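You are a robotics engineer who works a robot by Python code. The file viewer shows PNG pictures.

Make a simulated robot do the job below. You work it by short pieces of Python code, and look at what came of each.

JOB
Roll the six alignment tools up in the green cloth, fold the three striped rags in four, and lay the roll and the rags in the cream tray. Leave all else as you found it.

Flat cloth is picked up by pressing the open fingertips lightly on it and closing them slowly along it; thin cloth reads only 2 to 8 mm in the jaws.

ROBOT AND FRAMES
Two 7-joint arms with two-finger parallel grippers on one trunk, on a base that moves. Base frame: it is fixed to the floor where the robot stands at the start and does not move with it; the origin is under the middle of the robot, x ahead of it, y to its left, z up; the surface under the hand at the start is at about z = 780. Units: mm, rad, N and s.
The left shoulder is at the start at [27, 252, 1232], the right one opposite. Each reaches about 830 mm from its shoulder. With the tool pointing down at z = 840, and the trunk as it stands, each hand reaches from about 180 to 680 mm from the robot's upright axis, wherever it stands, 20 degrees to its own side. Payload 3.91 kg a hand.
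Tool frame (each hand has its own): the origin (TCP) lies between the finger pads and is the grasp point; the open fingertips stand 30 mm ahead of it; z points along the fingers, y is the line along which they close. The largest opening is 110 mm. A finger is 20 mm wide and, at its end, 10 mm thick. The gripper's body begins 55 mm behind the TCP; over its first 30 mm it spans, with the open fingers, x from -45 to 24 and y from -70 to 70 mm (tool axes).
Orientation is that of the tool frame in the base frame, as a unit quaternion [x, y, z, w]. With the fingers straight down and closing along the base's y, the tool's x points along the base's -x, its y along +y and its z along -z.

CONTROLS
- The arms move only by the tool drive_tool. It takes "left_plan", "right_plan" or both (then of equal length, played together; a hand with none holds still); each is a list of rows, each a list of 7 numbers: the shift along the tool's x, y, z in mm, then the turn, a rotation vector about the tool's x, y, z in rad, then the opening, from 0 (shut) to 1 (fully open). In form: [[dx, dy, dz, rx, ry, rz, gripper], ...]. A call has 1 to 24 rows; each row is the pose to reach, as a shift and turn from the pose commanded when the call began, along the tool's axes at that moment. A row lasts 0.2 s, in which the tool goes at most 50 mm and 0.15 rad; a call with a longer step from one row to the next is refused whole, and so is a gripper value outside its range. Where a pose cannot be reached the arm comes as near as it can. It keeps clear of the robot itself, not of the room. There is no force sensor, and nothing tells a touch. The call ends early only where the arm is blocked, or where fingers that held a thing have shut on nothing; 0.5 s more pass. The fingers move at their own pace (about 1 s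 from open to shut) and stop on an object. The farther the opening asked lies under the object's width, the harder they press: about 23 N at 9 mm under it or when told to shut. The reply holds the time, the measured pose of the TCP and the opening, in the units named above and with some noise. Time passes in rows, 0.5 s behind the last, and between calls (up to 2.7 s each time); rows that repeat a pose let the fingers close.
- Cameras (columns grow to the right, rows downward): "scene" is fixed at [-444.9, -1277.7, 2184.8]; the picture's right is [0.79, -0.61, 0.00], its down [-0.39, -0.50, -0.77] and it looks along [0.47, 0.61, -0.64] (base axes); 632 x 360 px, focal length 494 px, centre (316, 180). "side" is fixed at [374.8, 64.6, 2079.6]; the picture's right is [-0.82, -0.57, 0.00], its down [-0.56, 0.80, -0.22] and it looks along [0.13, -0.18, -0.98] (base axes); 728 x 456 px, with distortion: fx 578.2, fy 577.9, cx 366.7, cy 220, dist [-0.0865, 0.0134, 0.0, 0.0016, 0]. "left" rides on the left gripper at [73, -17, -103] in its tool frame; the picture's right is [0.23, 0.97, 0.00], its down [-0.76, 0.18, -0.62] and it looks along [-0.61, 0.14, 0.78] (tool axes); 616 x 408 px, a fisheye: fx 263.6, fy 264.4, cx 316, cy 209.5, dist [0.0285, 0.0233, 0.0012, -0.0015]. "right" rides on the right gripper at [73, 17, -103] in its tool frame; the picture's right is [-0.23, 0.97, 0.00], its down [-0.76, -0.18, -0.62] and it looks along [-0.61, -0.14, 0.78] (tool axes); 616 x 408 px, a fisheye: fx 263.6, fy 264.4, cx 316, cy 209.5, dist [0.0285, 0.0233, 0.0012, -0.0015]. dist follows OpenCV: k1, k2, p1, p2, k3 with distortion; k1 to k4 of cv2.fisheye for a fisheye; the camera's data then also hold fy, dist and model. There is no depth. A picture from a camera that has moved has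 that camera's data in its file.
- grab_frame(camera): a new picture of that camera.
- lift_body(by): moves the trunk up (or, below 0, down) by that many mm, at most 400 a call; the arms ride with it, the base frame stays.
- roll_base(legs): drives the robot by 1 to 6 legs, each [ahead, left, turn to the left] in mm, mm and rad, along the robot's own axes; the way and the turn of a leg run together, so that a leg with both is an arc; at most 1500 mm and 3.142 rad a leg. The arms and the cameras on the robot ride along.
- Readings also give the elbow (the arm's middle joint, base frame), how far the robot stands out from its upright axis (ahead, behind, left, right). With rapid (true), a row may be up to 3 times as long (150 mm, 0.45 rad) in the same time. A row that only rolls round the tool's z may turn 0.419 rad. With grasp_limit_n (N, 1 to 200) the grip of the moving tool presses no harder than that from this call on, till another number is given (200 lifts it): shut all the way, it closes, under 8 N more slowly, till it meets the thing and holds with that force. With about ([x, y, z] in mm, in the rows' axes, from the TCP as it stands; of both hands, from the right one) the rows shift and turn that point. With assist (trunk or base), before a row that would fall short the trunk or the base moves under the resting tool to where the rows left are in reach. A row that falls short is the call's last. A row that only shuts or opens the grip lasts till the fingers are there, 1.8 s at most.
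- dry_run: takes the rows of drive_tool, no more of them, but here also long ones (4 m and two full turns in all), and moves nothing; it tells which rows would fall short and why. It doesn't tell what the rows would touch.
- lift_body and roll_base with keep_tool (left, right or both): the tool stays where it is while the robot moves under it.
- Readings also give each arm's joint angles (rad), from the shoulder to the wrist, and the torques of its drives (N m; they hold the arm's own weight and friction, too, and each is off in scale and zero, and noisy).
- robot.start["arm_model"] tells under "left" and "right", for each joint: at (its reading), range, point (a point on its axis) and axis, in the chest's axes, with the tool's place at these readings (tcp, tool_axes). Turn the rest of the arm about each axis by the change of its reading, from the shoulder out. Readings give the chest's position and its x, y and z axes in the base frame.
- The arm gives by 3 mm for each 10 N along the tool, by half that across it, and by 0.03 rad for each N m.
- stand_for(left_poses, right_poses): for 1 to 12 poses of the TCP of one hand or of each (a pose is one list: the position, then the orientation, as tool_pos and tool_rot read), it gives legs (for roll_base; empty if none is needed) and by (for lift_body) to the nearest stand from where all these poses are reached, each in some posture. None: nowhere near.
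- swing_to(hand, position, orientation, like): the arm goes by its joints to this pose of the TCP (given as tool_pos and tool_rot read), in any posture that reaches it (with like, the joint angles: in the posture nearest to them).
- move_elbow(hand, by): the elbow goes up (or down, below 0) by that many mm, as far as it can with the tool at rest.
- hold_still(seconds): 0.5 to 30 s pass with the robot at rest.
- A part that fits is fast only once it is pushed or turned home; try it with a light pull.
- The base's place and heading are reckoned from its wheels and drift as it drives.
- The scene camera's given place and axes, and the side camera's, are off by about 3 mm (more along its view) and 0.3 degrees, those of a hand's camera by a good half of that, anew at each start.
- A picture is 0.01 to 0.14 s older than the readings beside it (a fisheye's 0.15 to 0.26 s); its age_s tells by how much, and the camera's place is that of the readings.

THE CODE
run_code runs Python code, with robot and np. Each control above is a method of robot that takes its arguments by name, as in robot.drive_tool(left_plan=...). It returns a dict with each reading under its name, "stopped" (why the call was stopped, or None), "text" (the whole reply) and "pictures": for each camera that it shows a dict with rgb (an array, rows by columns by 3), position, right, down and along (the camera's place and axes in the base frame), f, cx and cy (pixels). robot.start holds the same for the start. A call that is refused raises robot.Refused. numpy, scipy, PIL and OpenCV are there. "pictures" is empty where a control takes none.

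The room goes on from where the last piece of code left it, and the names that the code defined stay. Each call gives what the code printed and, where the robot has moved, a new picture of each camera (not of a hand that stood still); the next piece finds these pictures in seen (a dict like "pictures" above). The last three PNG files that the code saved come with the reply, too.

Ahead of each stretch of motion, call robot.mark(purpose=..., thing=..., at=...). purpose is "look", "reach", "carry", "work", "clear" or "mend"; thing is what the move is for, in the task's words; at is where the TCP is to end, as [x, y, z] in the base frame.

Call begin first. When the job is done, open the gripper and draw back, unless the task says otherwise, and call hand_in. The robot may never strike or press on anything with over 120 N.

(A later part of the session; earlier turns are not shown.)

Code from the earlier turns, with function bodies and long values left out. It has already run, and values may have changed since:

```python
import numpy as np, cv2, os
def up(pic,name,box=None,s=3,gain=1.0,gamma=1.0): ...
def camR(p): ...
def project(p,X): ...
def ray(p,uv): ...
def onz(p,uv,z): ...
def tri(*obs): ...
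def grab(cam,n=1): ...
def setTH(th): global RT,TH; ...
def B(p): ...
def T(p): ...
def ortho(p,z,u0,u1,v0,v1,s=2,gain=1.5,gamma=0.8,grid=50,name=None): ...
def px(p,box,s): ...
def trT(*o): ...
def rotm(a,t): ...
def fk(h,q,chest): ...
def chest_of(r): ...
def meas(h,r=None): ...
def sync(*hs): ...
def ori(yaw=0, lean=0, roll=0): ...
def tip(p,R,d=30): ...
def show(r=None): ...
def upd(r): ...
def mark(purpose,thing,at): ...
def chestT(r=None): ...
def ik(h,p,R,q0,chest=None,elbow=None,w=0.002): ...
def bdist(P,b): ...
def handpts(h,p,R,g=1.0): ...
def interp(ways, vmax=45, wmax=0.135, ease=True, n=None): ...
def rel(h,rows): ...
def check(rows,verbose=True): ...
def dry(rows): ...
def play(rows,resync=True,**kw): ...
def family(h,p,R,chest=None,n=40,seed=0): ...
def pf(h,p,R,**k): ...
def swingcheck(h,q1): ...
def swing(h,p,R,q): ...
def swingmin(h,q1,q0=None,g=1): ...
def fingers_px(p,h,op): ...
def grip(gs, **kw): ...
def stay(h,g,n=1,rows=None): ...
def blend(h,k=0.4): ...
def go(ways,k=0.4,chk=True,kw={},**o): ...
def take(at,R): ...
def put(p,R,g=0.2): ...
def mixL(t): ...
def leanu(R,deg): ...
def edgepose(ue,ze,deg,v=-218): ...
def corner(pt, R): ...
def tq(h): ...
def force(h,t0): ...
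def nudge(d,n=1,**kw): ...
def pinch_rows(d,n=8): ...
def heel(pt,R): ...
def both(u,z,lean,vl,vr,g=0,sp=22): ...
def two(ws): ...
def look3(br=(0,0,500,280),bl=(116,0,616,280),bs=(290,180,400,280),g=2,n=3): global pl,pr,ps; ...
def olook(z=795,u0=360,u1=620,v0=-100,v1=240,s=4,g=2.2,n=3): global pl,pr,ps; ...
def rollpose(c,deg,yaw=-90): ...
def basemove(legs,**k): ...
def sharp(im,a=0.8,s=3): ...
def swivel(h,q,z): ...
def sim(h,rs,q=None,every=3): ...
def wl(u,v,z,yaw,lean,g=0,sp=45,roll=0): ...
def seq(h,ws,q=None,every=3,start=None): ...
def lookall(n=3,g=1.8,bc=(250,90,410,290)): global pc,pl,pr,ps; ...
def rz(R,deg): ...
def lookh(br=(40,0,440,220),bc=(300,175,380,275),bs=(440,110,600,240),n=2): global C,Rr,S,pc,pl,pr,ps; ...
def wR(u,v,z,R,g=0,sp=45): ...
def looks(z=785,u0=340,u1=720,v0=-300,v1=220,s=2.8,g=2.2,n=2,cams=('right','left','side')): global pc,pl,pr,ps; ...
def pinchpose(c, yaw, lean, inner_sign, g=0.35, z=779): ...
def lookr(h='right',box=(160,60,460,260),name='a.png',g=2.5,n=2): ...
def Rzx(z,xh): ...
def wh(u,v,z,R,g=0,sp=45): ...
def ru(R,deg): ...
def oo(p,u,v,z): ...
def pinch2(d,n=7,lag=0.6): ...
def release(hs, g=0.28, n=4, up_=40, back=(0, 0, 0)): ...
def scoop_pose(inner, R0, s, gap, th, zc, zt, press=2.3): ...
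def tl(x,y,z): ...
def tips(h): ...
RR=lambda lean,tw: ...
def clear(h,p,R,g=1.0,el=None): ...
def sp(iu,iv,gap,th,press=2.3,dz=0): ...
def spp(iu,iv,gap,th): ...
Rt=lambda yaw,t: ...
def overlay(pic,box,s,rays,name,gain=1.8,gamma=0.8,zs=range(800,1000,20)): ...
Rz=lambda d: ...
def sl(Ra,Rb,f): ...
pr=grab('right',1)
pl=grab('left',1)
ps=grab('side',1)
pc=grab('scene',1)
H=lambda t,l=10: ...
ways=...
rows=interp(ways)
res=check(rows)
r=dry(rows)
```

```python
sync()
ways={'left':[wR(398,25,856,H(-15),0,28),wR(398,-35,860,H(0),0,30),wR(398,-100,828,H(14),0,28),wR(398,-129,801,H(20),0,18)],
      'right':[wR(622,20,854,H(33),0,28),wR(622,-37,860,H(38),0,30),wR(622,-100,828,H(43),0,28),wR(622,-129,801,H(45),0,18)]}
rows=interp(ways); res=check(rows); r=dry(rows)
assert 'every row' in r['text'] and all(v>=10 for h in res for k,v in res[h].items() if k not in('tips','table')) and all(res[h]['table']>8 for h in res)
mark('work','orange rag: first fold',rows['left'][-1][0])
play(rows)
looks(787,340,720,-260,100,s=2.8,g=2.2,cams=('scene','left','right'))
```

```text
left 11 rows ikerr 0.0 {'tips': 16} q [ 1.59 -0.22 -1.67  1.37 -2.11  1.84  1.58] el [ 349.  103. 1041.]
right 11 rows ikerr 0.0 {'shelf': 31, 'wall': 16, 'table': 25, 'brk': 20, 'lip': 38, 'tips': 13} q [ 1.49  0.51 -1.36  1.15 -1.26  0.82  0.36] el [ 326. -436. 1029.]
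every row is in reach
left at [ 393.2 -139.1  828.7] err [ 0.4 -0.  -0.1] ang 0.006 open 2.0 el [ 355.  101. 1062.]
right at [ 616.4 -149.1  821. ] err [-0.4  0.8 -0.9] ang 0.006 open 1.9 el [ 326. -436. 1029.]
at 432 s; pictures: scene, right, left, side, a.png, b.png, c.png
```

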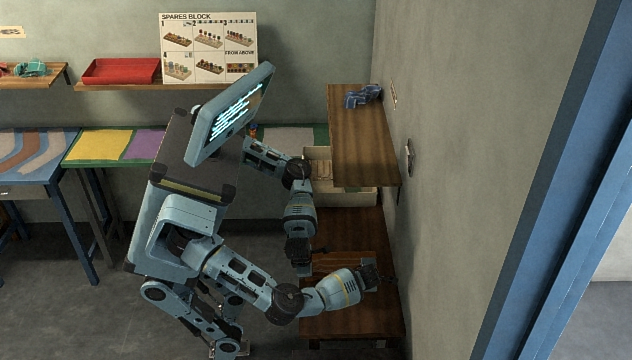

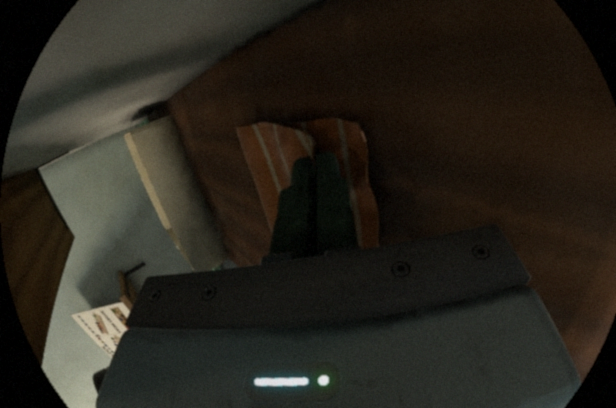

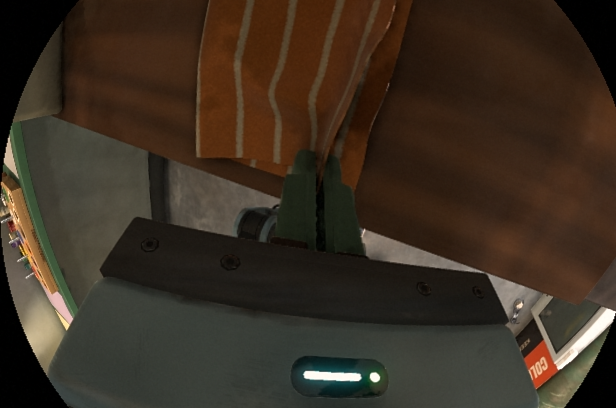

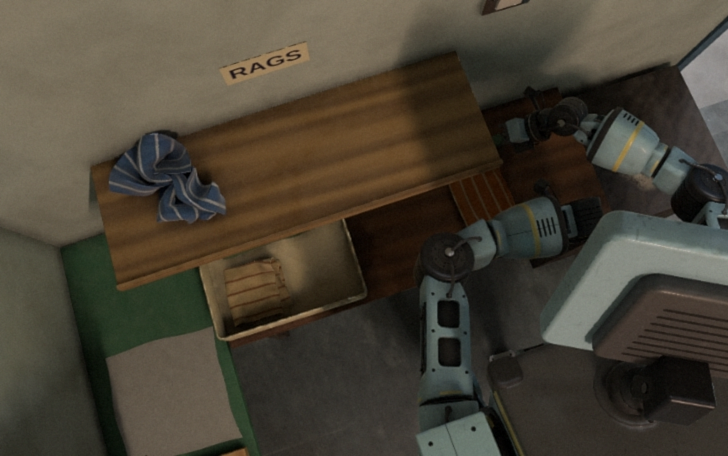

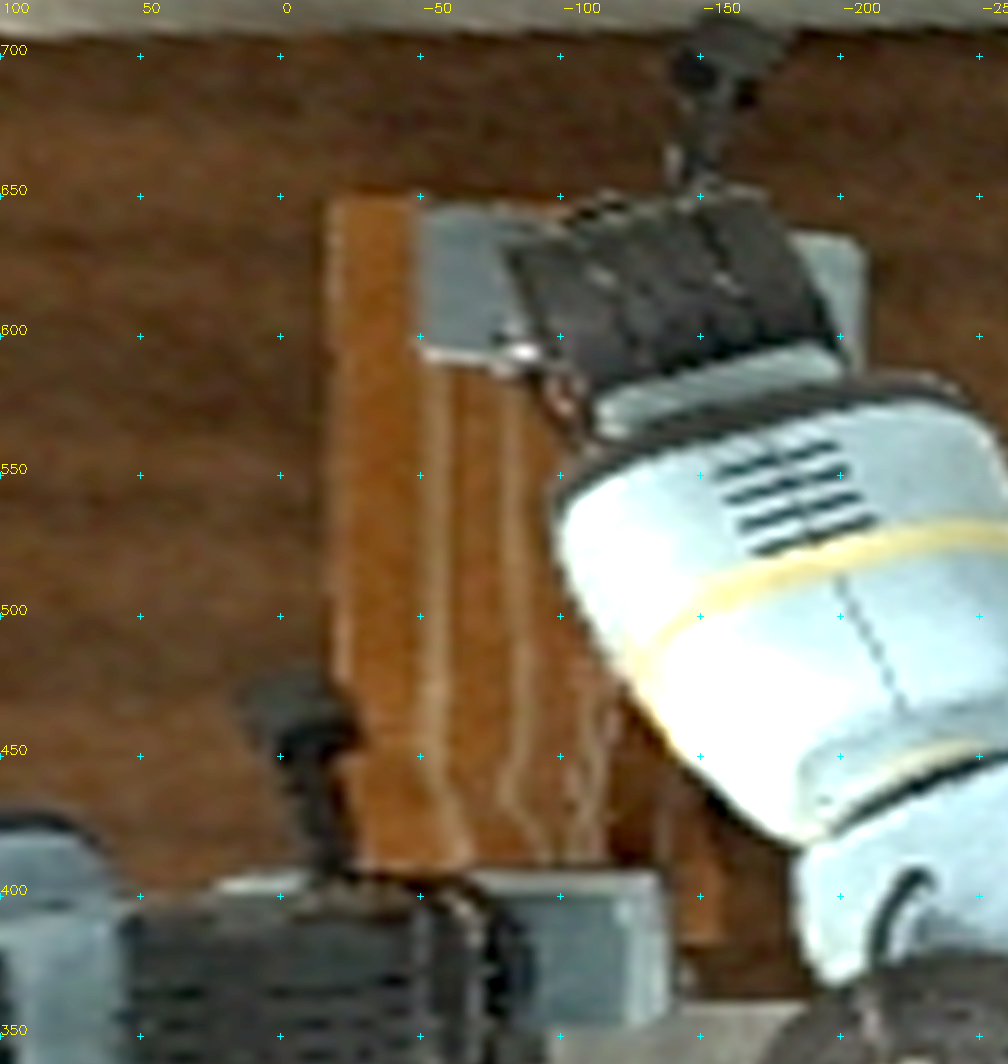

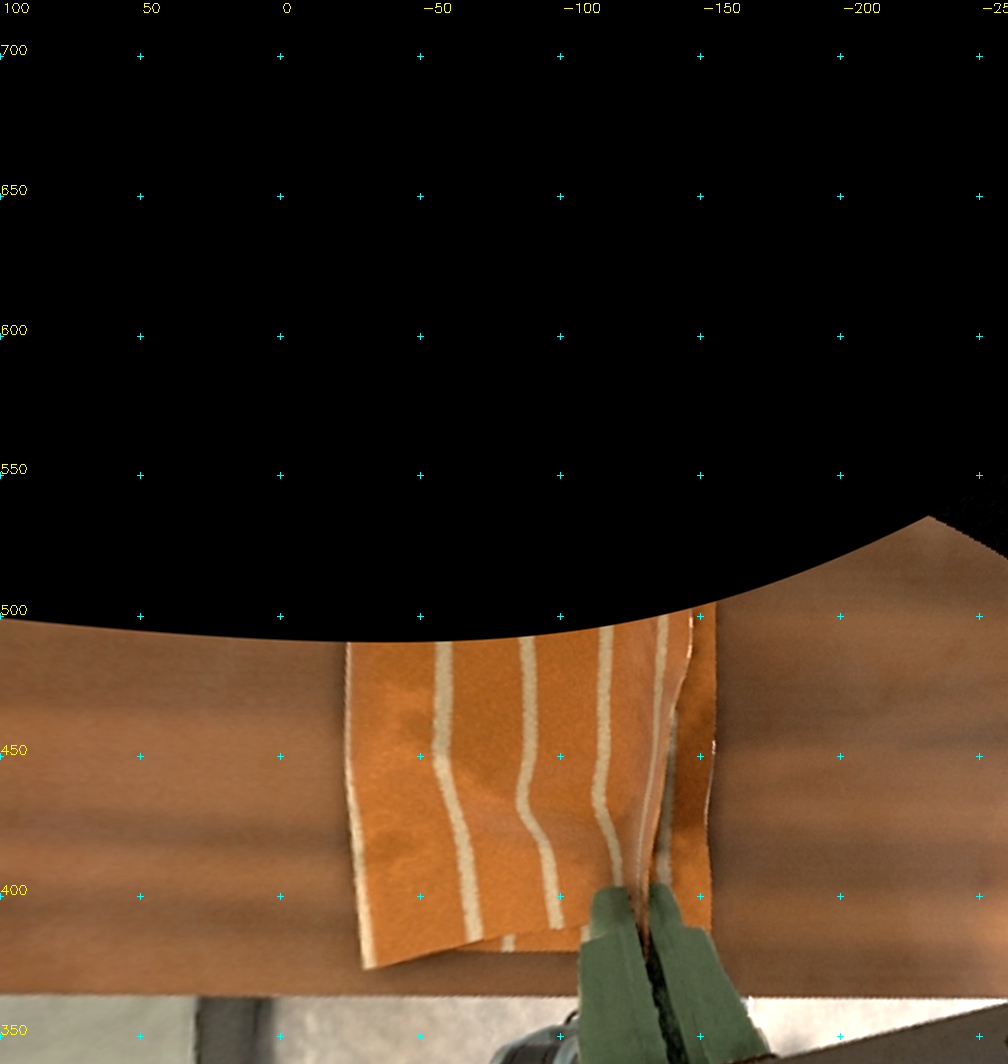

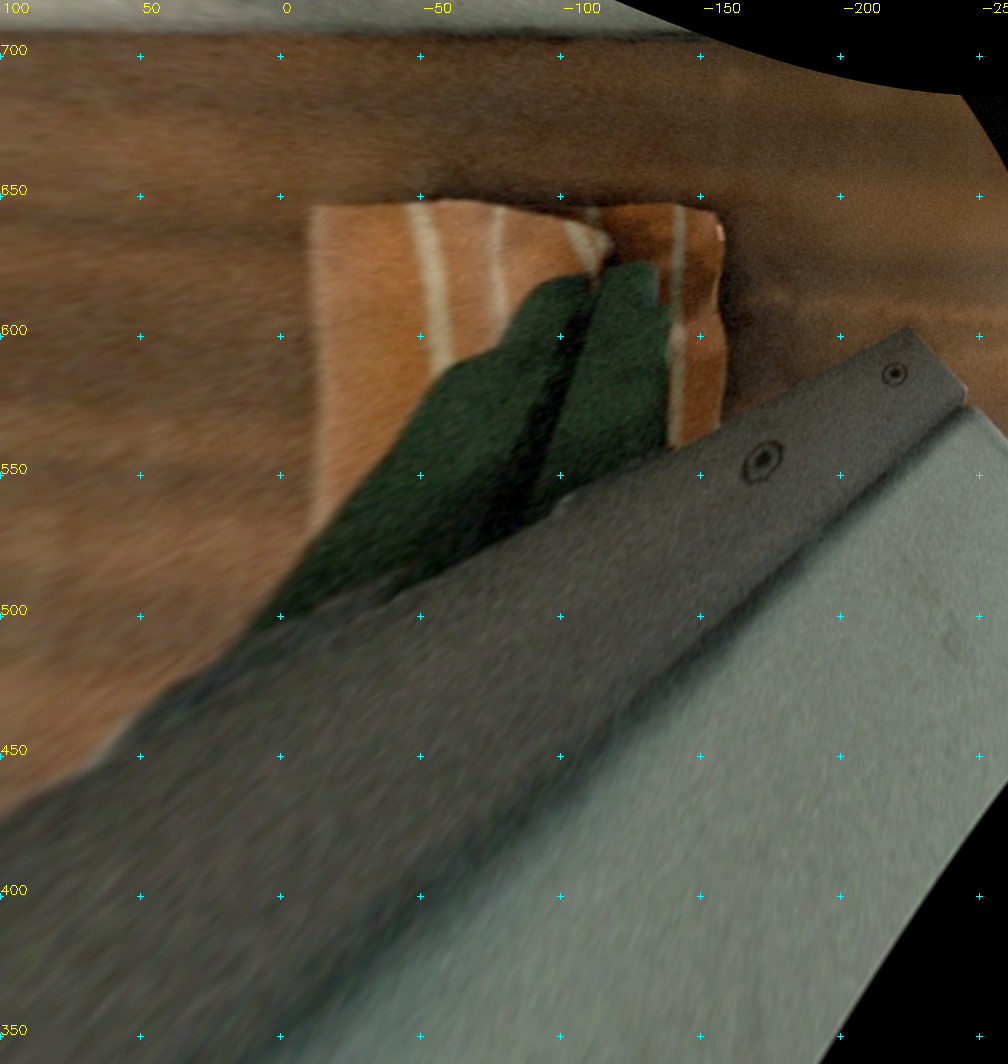

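```python
sync()
RS=leanu(ori(90,0),6)
ways={'left':[wR(398,-135,803,H(20),0.13,8),wR(398,-154,816,H(19),0.16,14),wR(399,-158,845,H(15),0.16,20),wR(402,-110,885,H(0),0.25,35),wR(415,20,900,H(-22),0.35,45),wR(425,110,890,H(-30),0.42,40)],
      'right':[wR(622,-134,800,H(45),0.13,8),wR(622,-155,811,H(45),0.16,14),wR(620,-176,832,H(42),0.16,20),wR(610,-178,858,sl(H(42),RS,0.22),0.25,35),wR(604,-130,862,sl(H(42),RS,0.68),0.35,45),wR(610,-88,838,RS,0.37,40)]}
rows=interp(ways); res=check(rows); r=dry(rows); print(len(rows['left']))
sim('right',rows['right'],every=3)
```

```text
left 19 rows ikerr 0.0 {'shelf': 45, 'lip': 45, 'tips': 15} q [ 1.48  1.06 -1.29  2.21 -1.79  1.04  1.14] el [ 226.  482. 1083.]
right 19 rows ikerr 0.0 {'shelf': 20, 'wall': 9, 'table': 24, 'brk': 36, 'lip': 51, 'tips': 8} q [ 1.85  0.13 -1.7   1.06 -1.7   1.31 -0.61] el [ 385. -313. 1118.]
every row is in reach
19
   0 [ 617. -152.  821.] [ 1.49  0.51 -1.36  1.14 -1.26  0.82  0.36] [ 325. -436. 1029.] 0.0
   3 [ 616. -191.  845.] [ 1.53  0.61 -1.35  1.21 -1.25  0.88  0.37] [ 317. -464. 1045.] 0.0
   6 [ 610. -195.  879.] [ 1.64  0.6  -1.4   1.24 -1.31  1.04  0.25] [ 329. -463. 1074.] 0.0
   9 [ 606. -183.  887.] [ 1.72  0.52 -1.45  1.2  -1.38  1.19 -0.01] [ 348. -438. 1092.] 0.0
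   12 [ 604. -149.  891.] [ 1.79  0.39 -1.53  1.16 -1.49  1.28 -0.22] [ 368. -397. 1108.] 0.0
   15 [ 605. -117.  886.] [ 1.84  0.26 -1.62  1.12 -1.6   1.32 -0.42] [ 380. -354. 1119.] 0.0
   18 [607. -88. 868.] [ 1.85  0.13 -1.7   1.06 -1.7   1.31 -0.61] [ 385. -313. 1118.] 0.0
  min {'shelf': 20, 'wall': 9, 'table': 24, 'brk': 36, 'tips': 8}
at 432 s; pictures: scene, side
```

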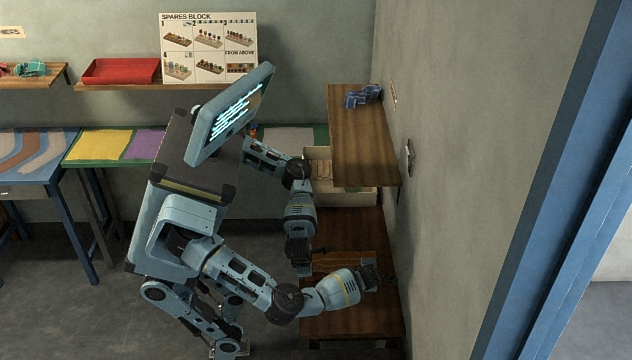

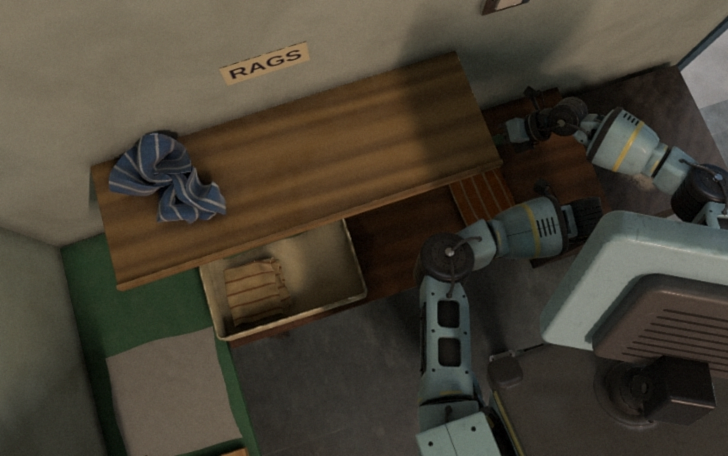

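```python
ways['right']=[wR(622,-133,803,H(45),0.12,8),wR(621,-155,813,H(45),0.15,14),wR(617,-176,833,H(42),0.16,20),wR(602,-178,858,sl(H(42),RS,0.22),0.25,35),wR(600,-130,860,sl(H(42),RS,0.68),0.35,45),wR(612,-90,832,RS,0.37,40)]
rows=interp(ways); res=check(rows); r=dry(rows)
assert 'every row' in r['text'] and all(v>=10 for h in res for k,v in res[h].items())
mark('clear','orange rag: let go of the first fold, on to the end of the strip',rows['right'][-1][0])
play(rows)
looks(786,340,720,-220,60,s=3,g=2.2,cams=('scene','left','right'))
```

```text
left 19 rows ikerr 0.0 {'shelf': 45, 'lip': 45, 'tips': 15} q [ 1.48  1.06 -1.29  2.21 -1.79  1.04  1.14] el [ 226.  482. 1083.]
right 19 rows ikerr 0.0 {'shelf': 26, 'wall': 16, 'table': 26, 'brk': 39, 'lip': 55, 'tips': 10} q [ 1.84  0.13 -1.71  1.04 -1.7   1.3  -0.63] el [ 384. -312. 1115.]
every row is in reach
Traceback (most recent call last):
  File "code218", line 3, in <module>
    assert 'every row' in r['text'] and all(v>=10 for h in res for k,v in res[h].items())
           ^^^^^^^^^^^^^^^^^^^^^^^^^^^^^^^^^^^^^^^^^^^^^^^^^^^^^^^^^^^^^^^^^^^^^^^^^^^^^^
AssertionError
at 432 s; pictures: scene, side
```

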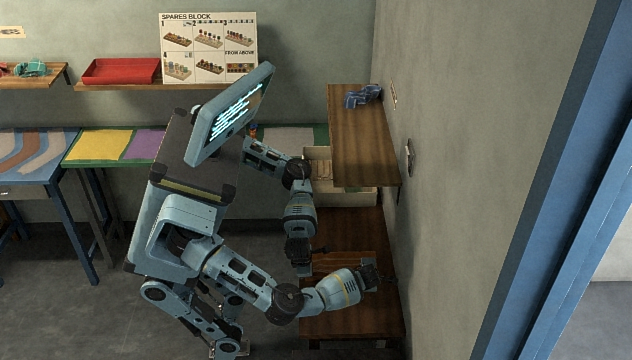

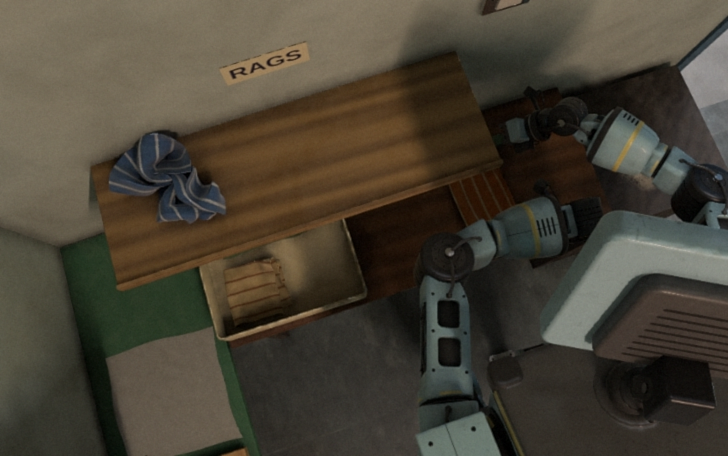

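```python
def ok(rows,m=10,tipm=None):
    res=check(rows); r=robot.dry_run(**{h+'_plan':rel(h,rs[:24]) for h,rs in rows.items()})
    assert 'every row' in r['text'], r['text'][:700]
    bad={(h,k):round(v,1) for h in res for k,v in res[h].items() if (k!='tips' and v<m) or (k=='tips' and tipm is not None and v<tipm)}
    assert not bad, bad
ok(rows,tipm=8)
mark('clear','orange rag: let go of the first fold, on to the end of the strip',rows['right'][-1][0])
play(rows)
looks(786,340,720,-220,60,s=3,g=2.2,cams=('scene','left','right'))
```

```text
left 19 rows ikerr 0.0 {'shelf': 45, 'lip': 45, 'tips': 15} q [ 1.48  1.06 -1.29  2.21 -1.79  1.04  1.14] el [ 226.  482. 1083.]
right 19 rows ikerr 0.0 {'shelf': 26, 'wall': 16, 'table': 26, 'brk': 39, 'lip': 55, 'tips': 10} q [ 1.84  0.13 -1.71  1.04 -1.7   1.3  -0.63] el [ 384. -312. 1115.]
left at [419.5 124.8 916.7] err [-0.3  0.   1.1] ang 0.005 open 45.6 el [ 226.  482. 1082.]
right at [609.6 -90.7 862.6] err [ 0.7 -0.7  0.8] ang 0.010 open 39.0 el [ 385. -314. 1112.]
at 436 s; pictures: scene, right, left, side, a.png, b.png, c.png
```

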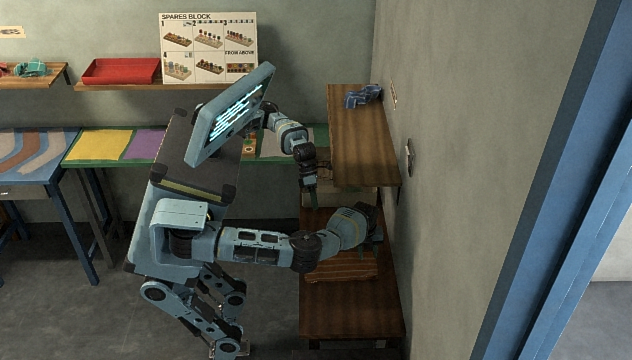

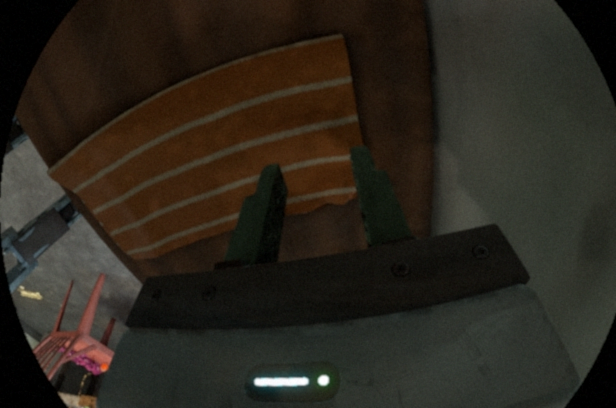

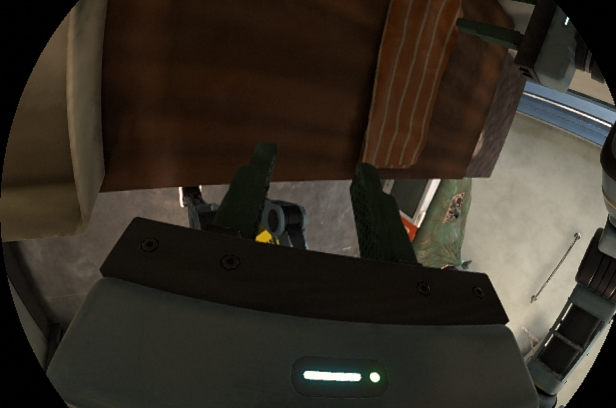

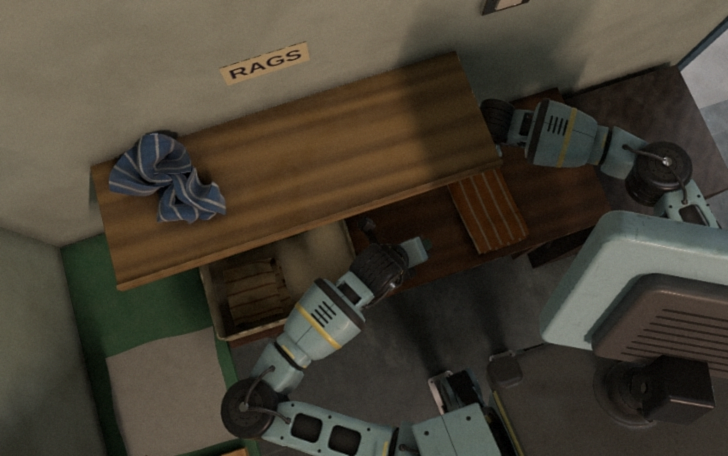

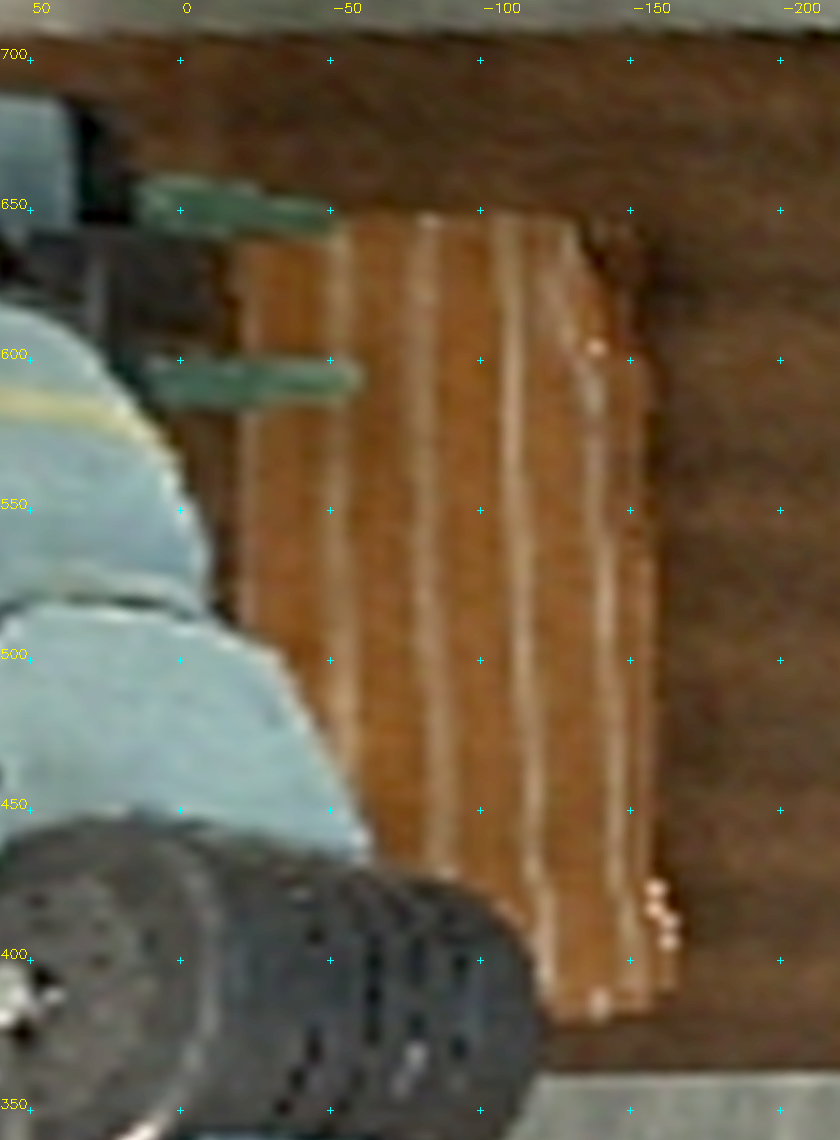

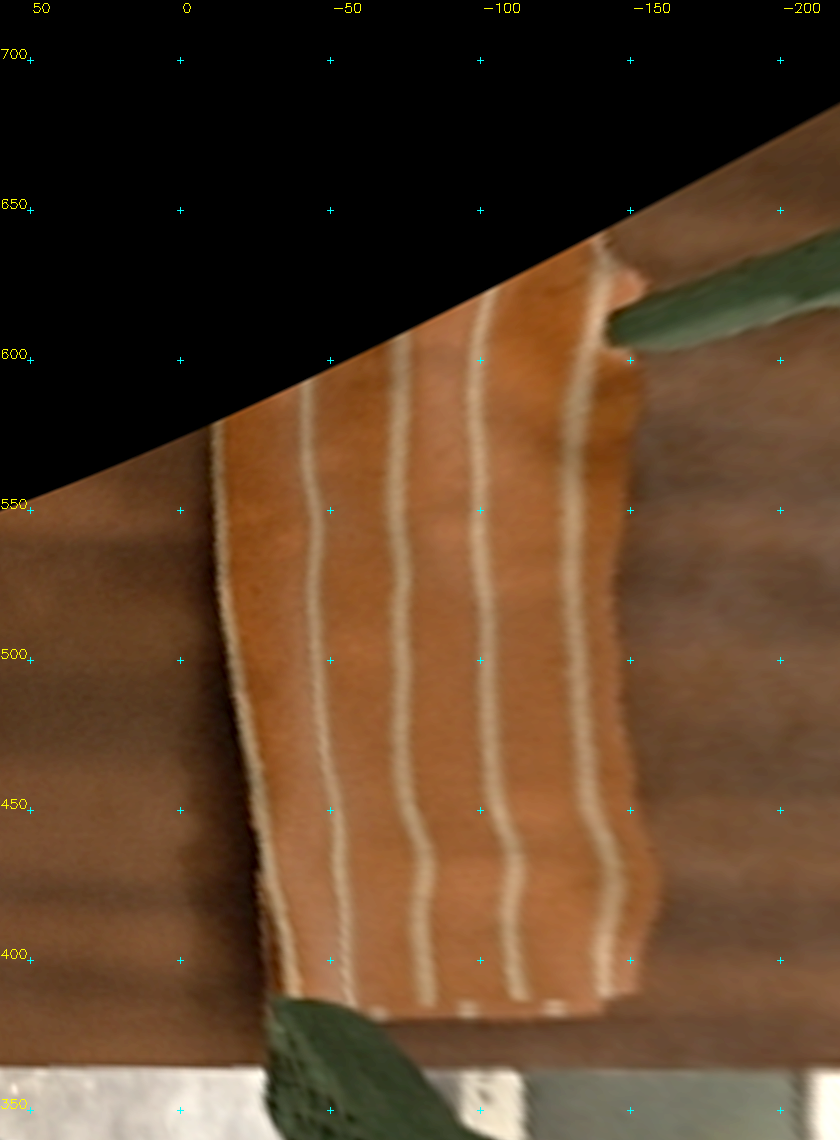

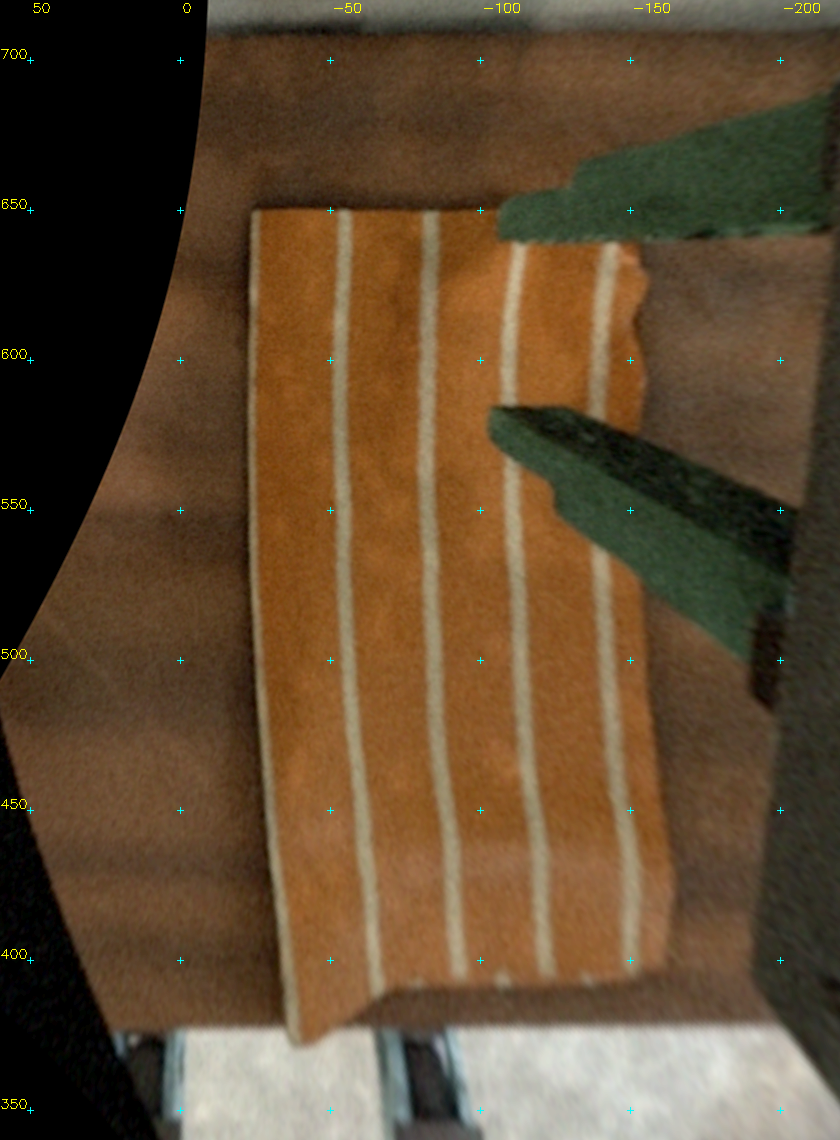

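```python
up(pl,'a.png',(340,60,460,190),8,2.2,0.8); up(pr,'b.png',(30,130,230,290),6,2.6,0.8); ortho(ps,786,340,600,-200,20,s=4,gain=2.2,name='c.png')
```

```text
at 436 s; pictures: a.png, b.png, c.png
```

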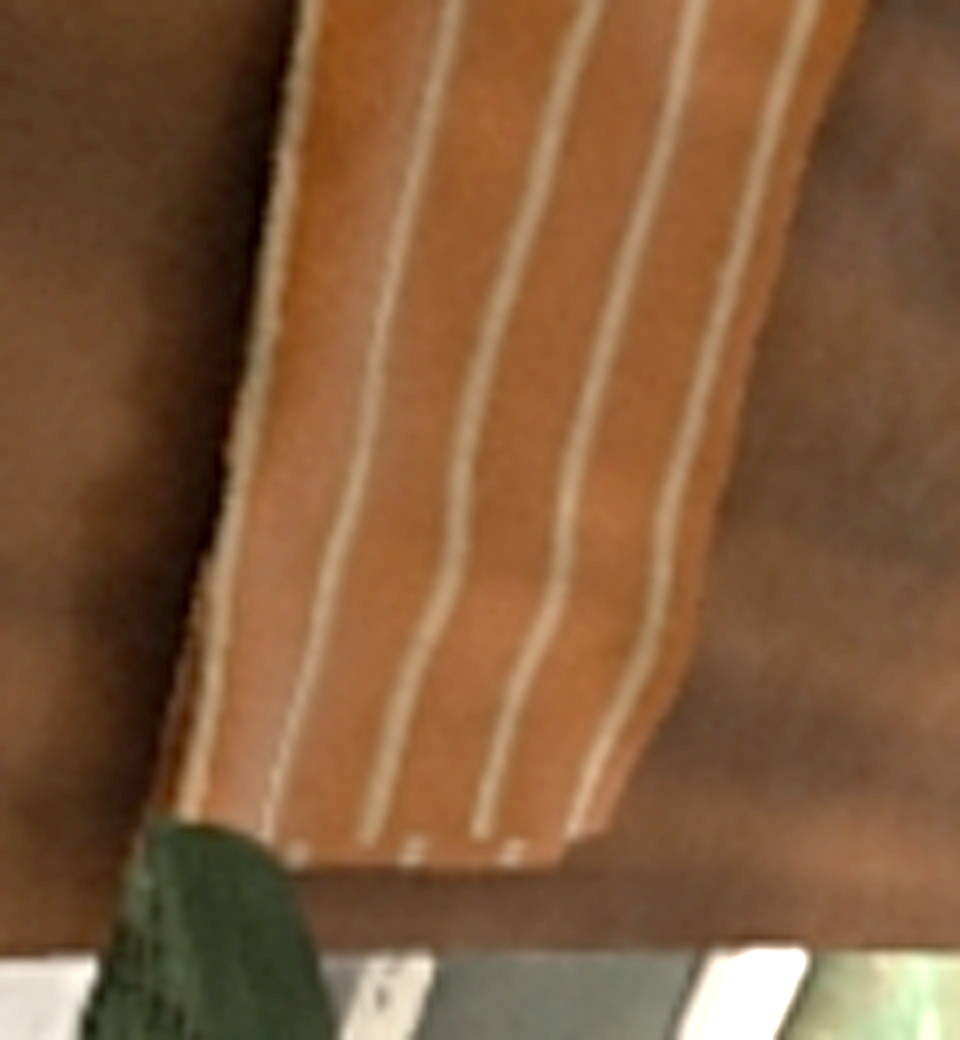

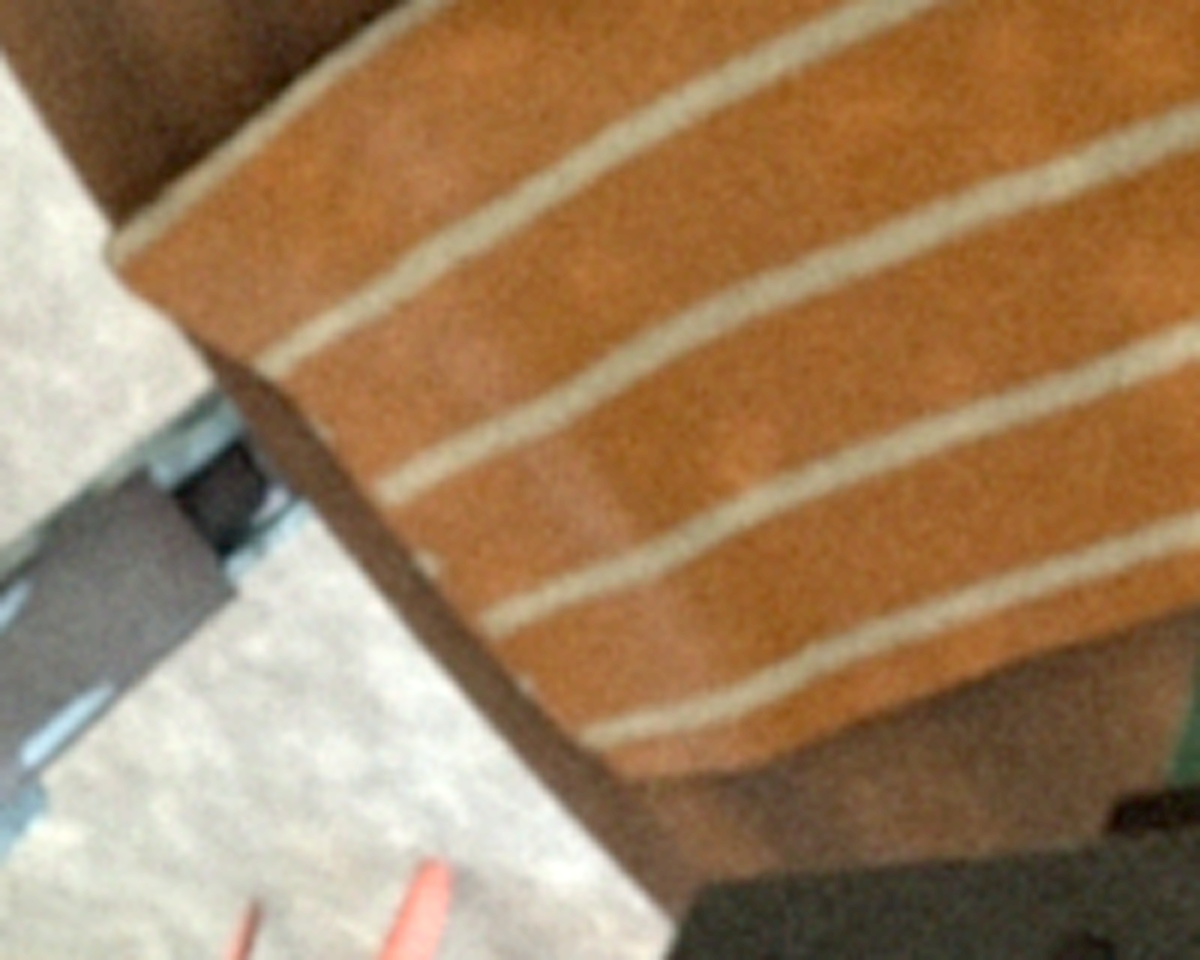

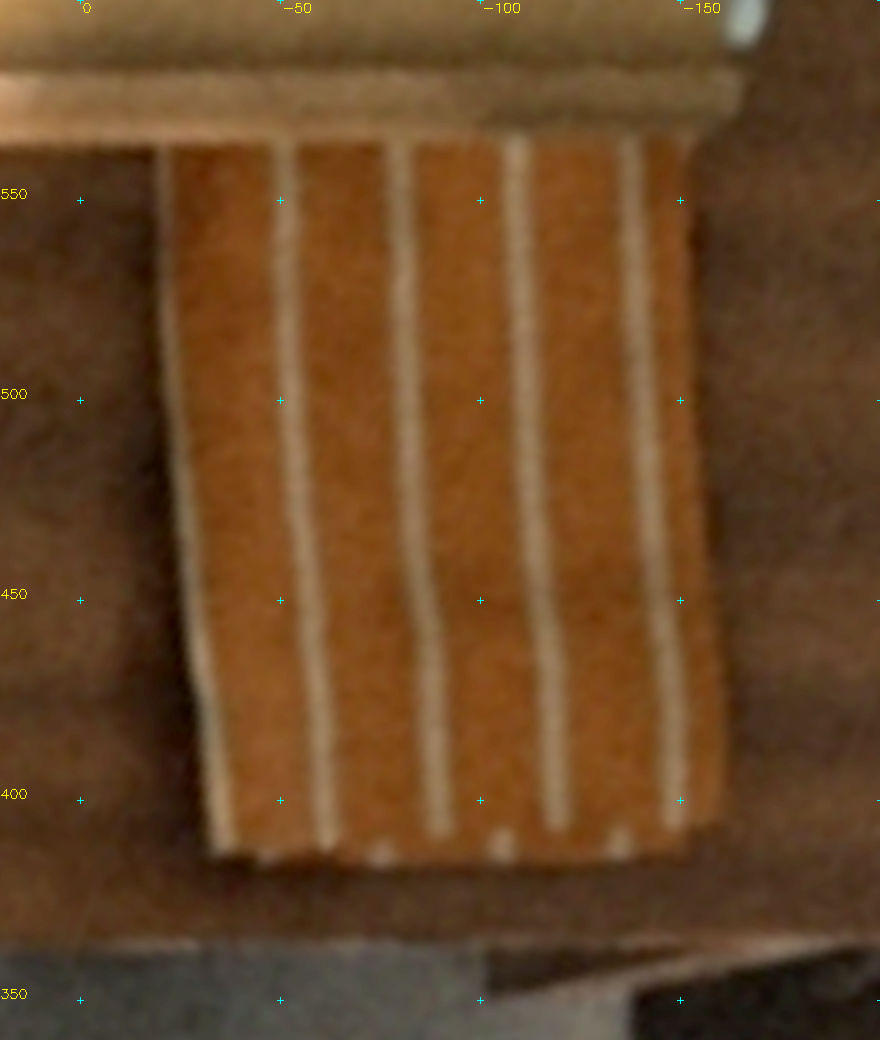

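```python
sync()
R0=ori(90,0); vv=-86
sp=lambda u,gap,th,pr_=2.3: scoop_pose((u,vv),R0,-1,gap,th,783.3,782,pr_)
a=sp(615,41,5,-9)
rs=interp({'right':[(a[0],a[1],a[2],22)]})['right']
rs+=[sp(615,41,5,-2),sp(615,41,5,2.3),sp(612,41,4),sp(608,41,2),sp(605,41,-1),sp(604,41,-2.2),sp(604,41,-2.2)]
gaps=[37,33,30,27,23,18,12,6,0,0,0]; ths=[-2.2,-2.2,-1.5,1,5,10,15,19,22,23,23]; gl=[39,35,31.5,28.5,25,20.5,15,9,5,4,4]
sc=[sp(604,g_,t_)[:2]+(g/110,) for g,t_,g_ in zip(gaps,ths,gl)]
rows={'right':rs+sc}; ok(rows,m=10)
mark('reach','orange rag: far end of the strip',rs[-1][0])
play({'right':rs},resync=False)
pr=grab('right',2); ortho(pr,785,540,720,-180,0,s=5,gain=2.4,name='a.png'); pc=grab('scene',2); ortho(pc,785,340,720,-220,60,s=3,gain=2.2,name='b.png')
```

```text
right 22 rows ikerr 0.0 {'shelf': 31, 'wall': 14, 'table': 57, 'brk': 28, 'lip': 59, 'tips': 0} q [ 1.77  0.21 -1.8   1.33 -2.13  1.12 -0.26] el [ 377. -341. 1088.]
right at [625.4 -86.  813.4] err [-0.2 -0.   2.6] ang 0.007 open 41.8 el [ 371. -230. 1081.]
at 438 s; pictures: scene, right, side, a.png, b.png
```

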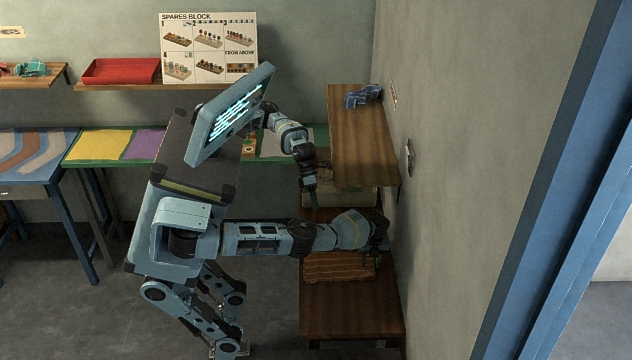

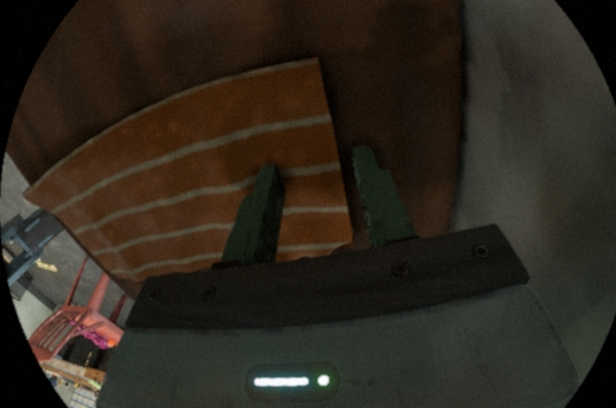

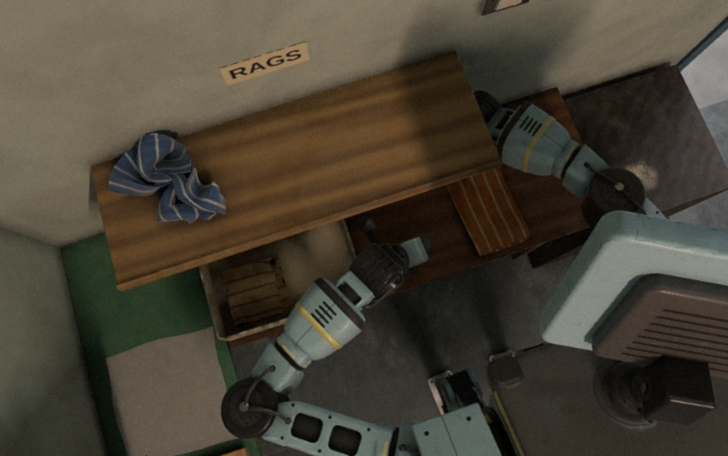

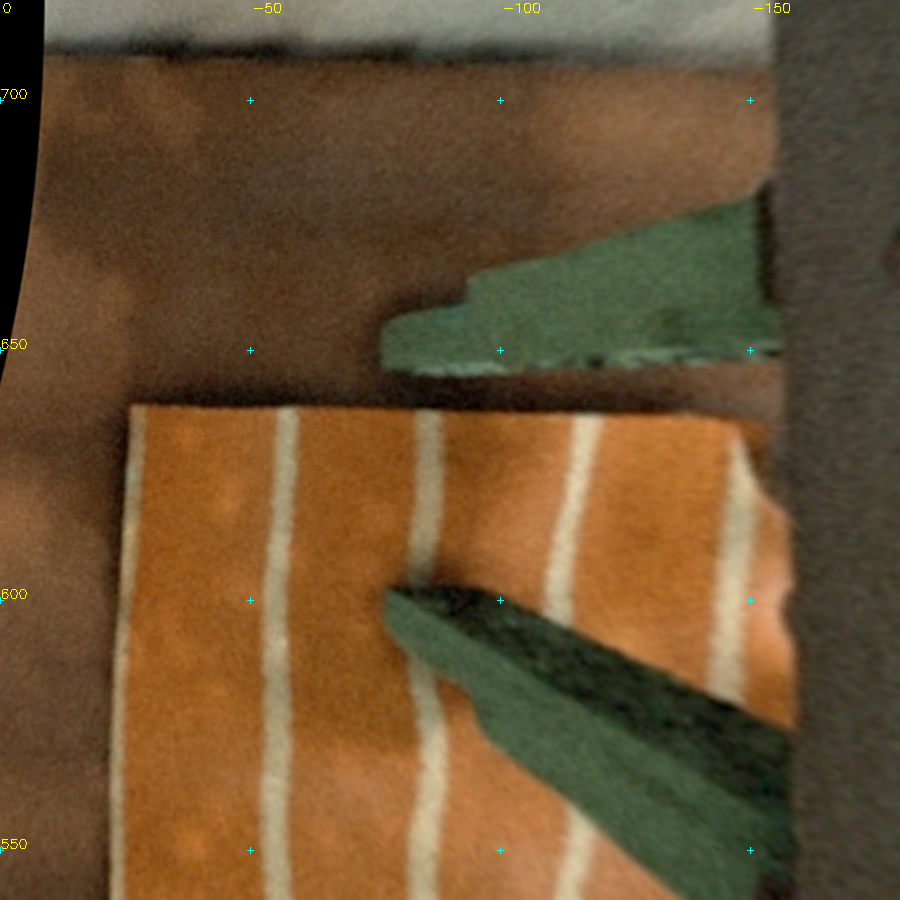

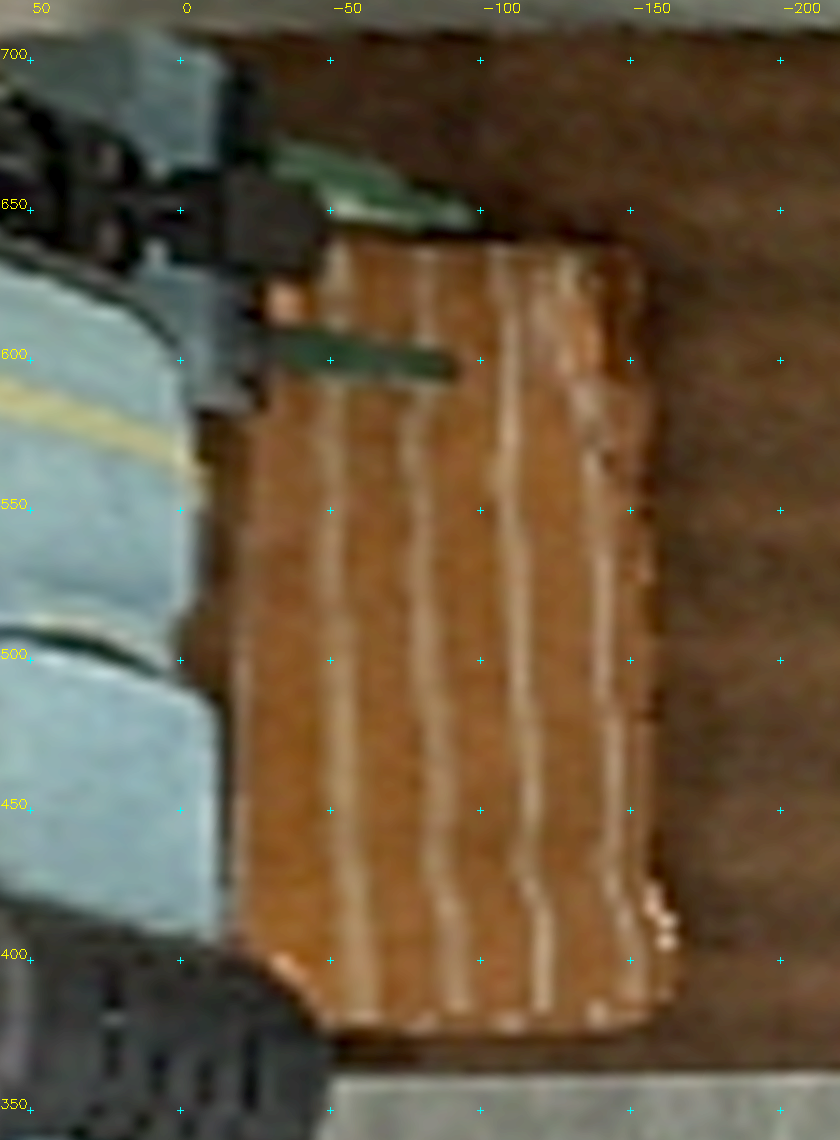

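```python
pe,Re,_=sc[-1]
lift=[(pe+np.array([-2,0,5]),Re,0),(pe+np.array([-8,0,16]),Re,0),(pe+np.array([-17,0,28]),Re,0)]
rows={'right':sc+lift}; ok(rows,m=10)
mark('work','orange rag: take the end of the strip',rows['right'][-1][0])
play(rows)
pr=grab('right',2); pc=grab('scene',2); pl=grab('left',2)
up(pr,'a.png',(150,20,450,270),4,2.4,0.8); up(pc,'b.png',(290,210,410,310),9,1.8,0.8); up(pl,'c.png',(330,0,560,190),5,2.2,0.8)
```

```text
right 14 rows ikerr 0.0 {'shelf': 53, 'wall': 15, 'table': 57, 'brk': 29, 'lip': 54, 'tips': 0} q [ 1.82  0.25 -1.79  1.46 -2.12  1.19 -0.2 ] el [ 378. -354. 1105.]
right at [576.5 -85.8 841.2] err [-0.6  0.2 -0.1] ang 0.007 open 8.8 el [ 381. -351. 1114.]
at 441 s; pictures: scene, right, side, a.png, b.png, c.png
```

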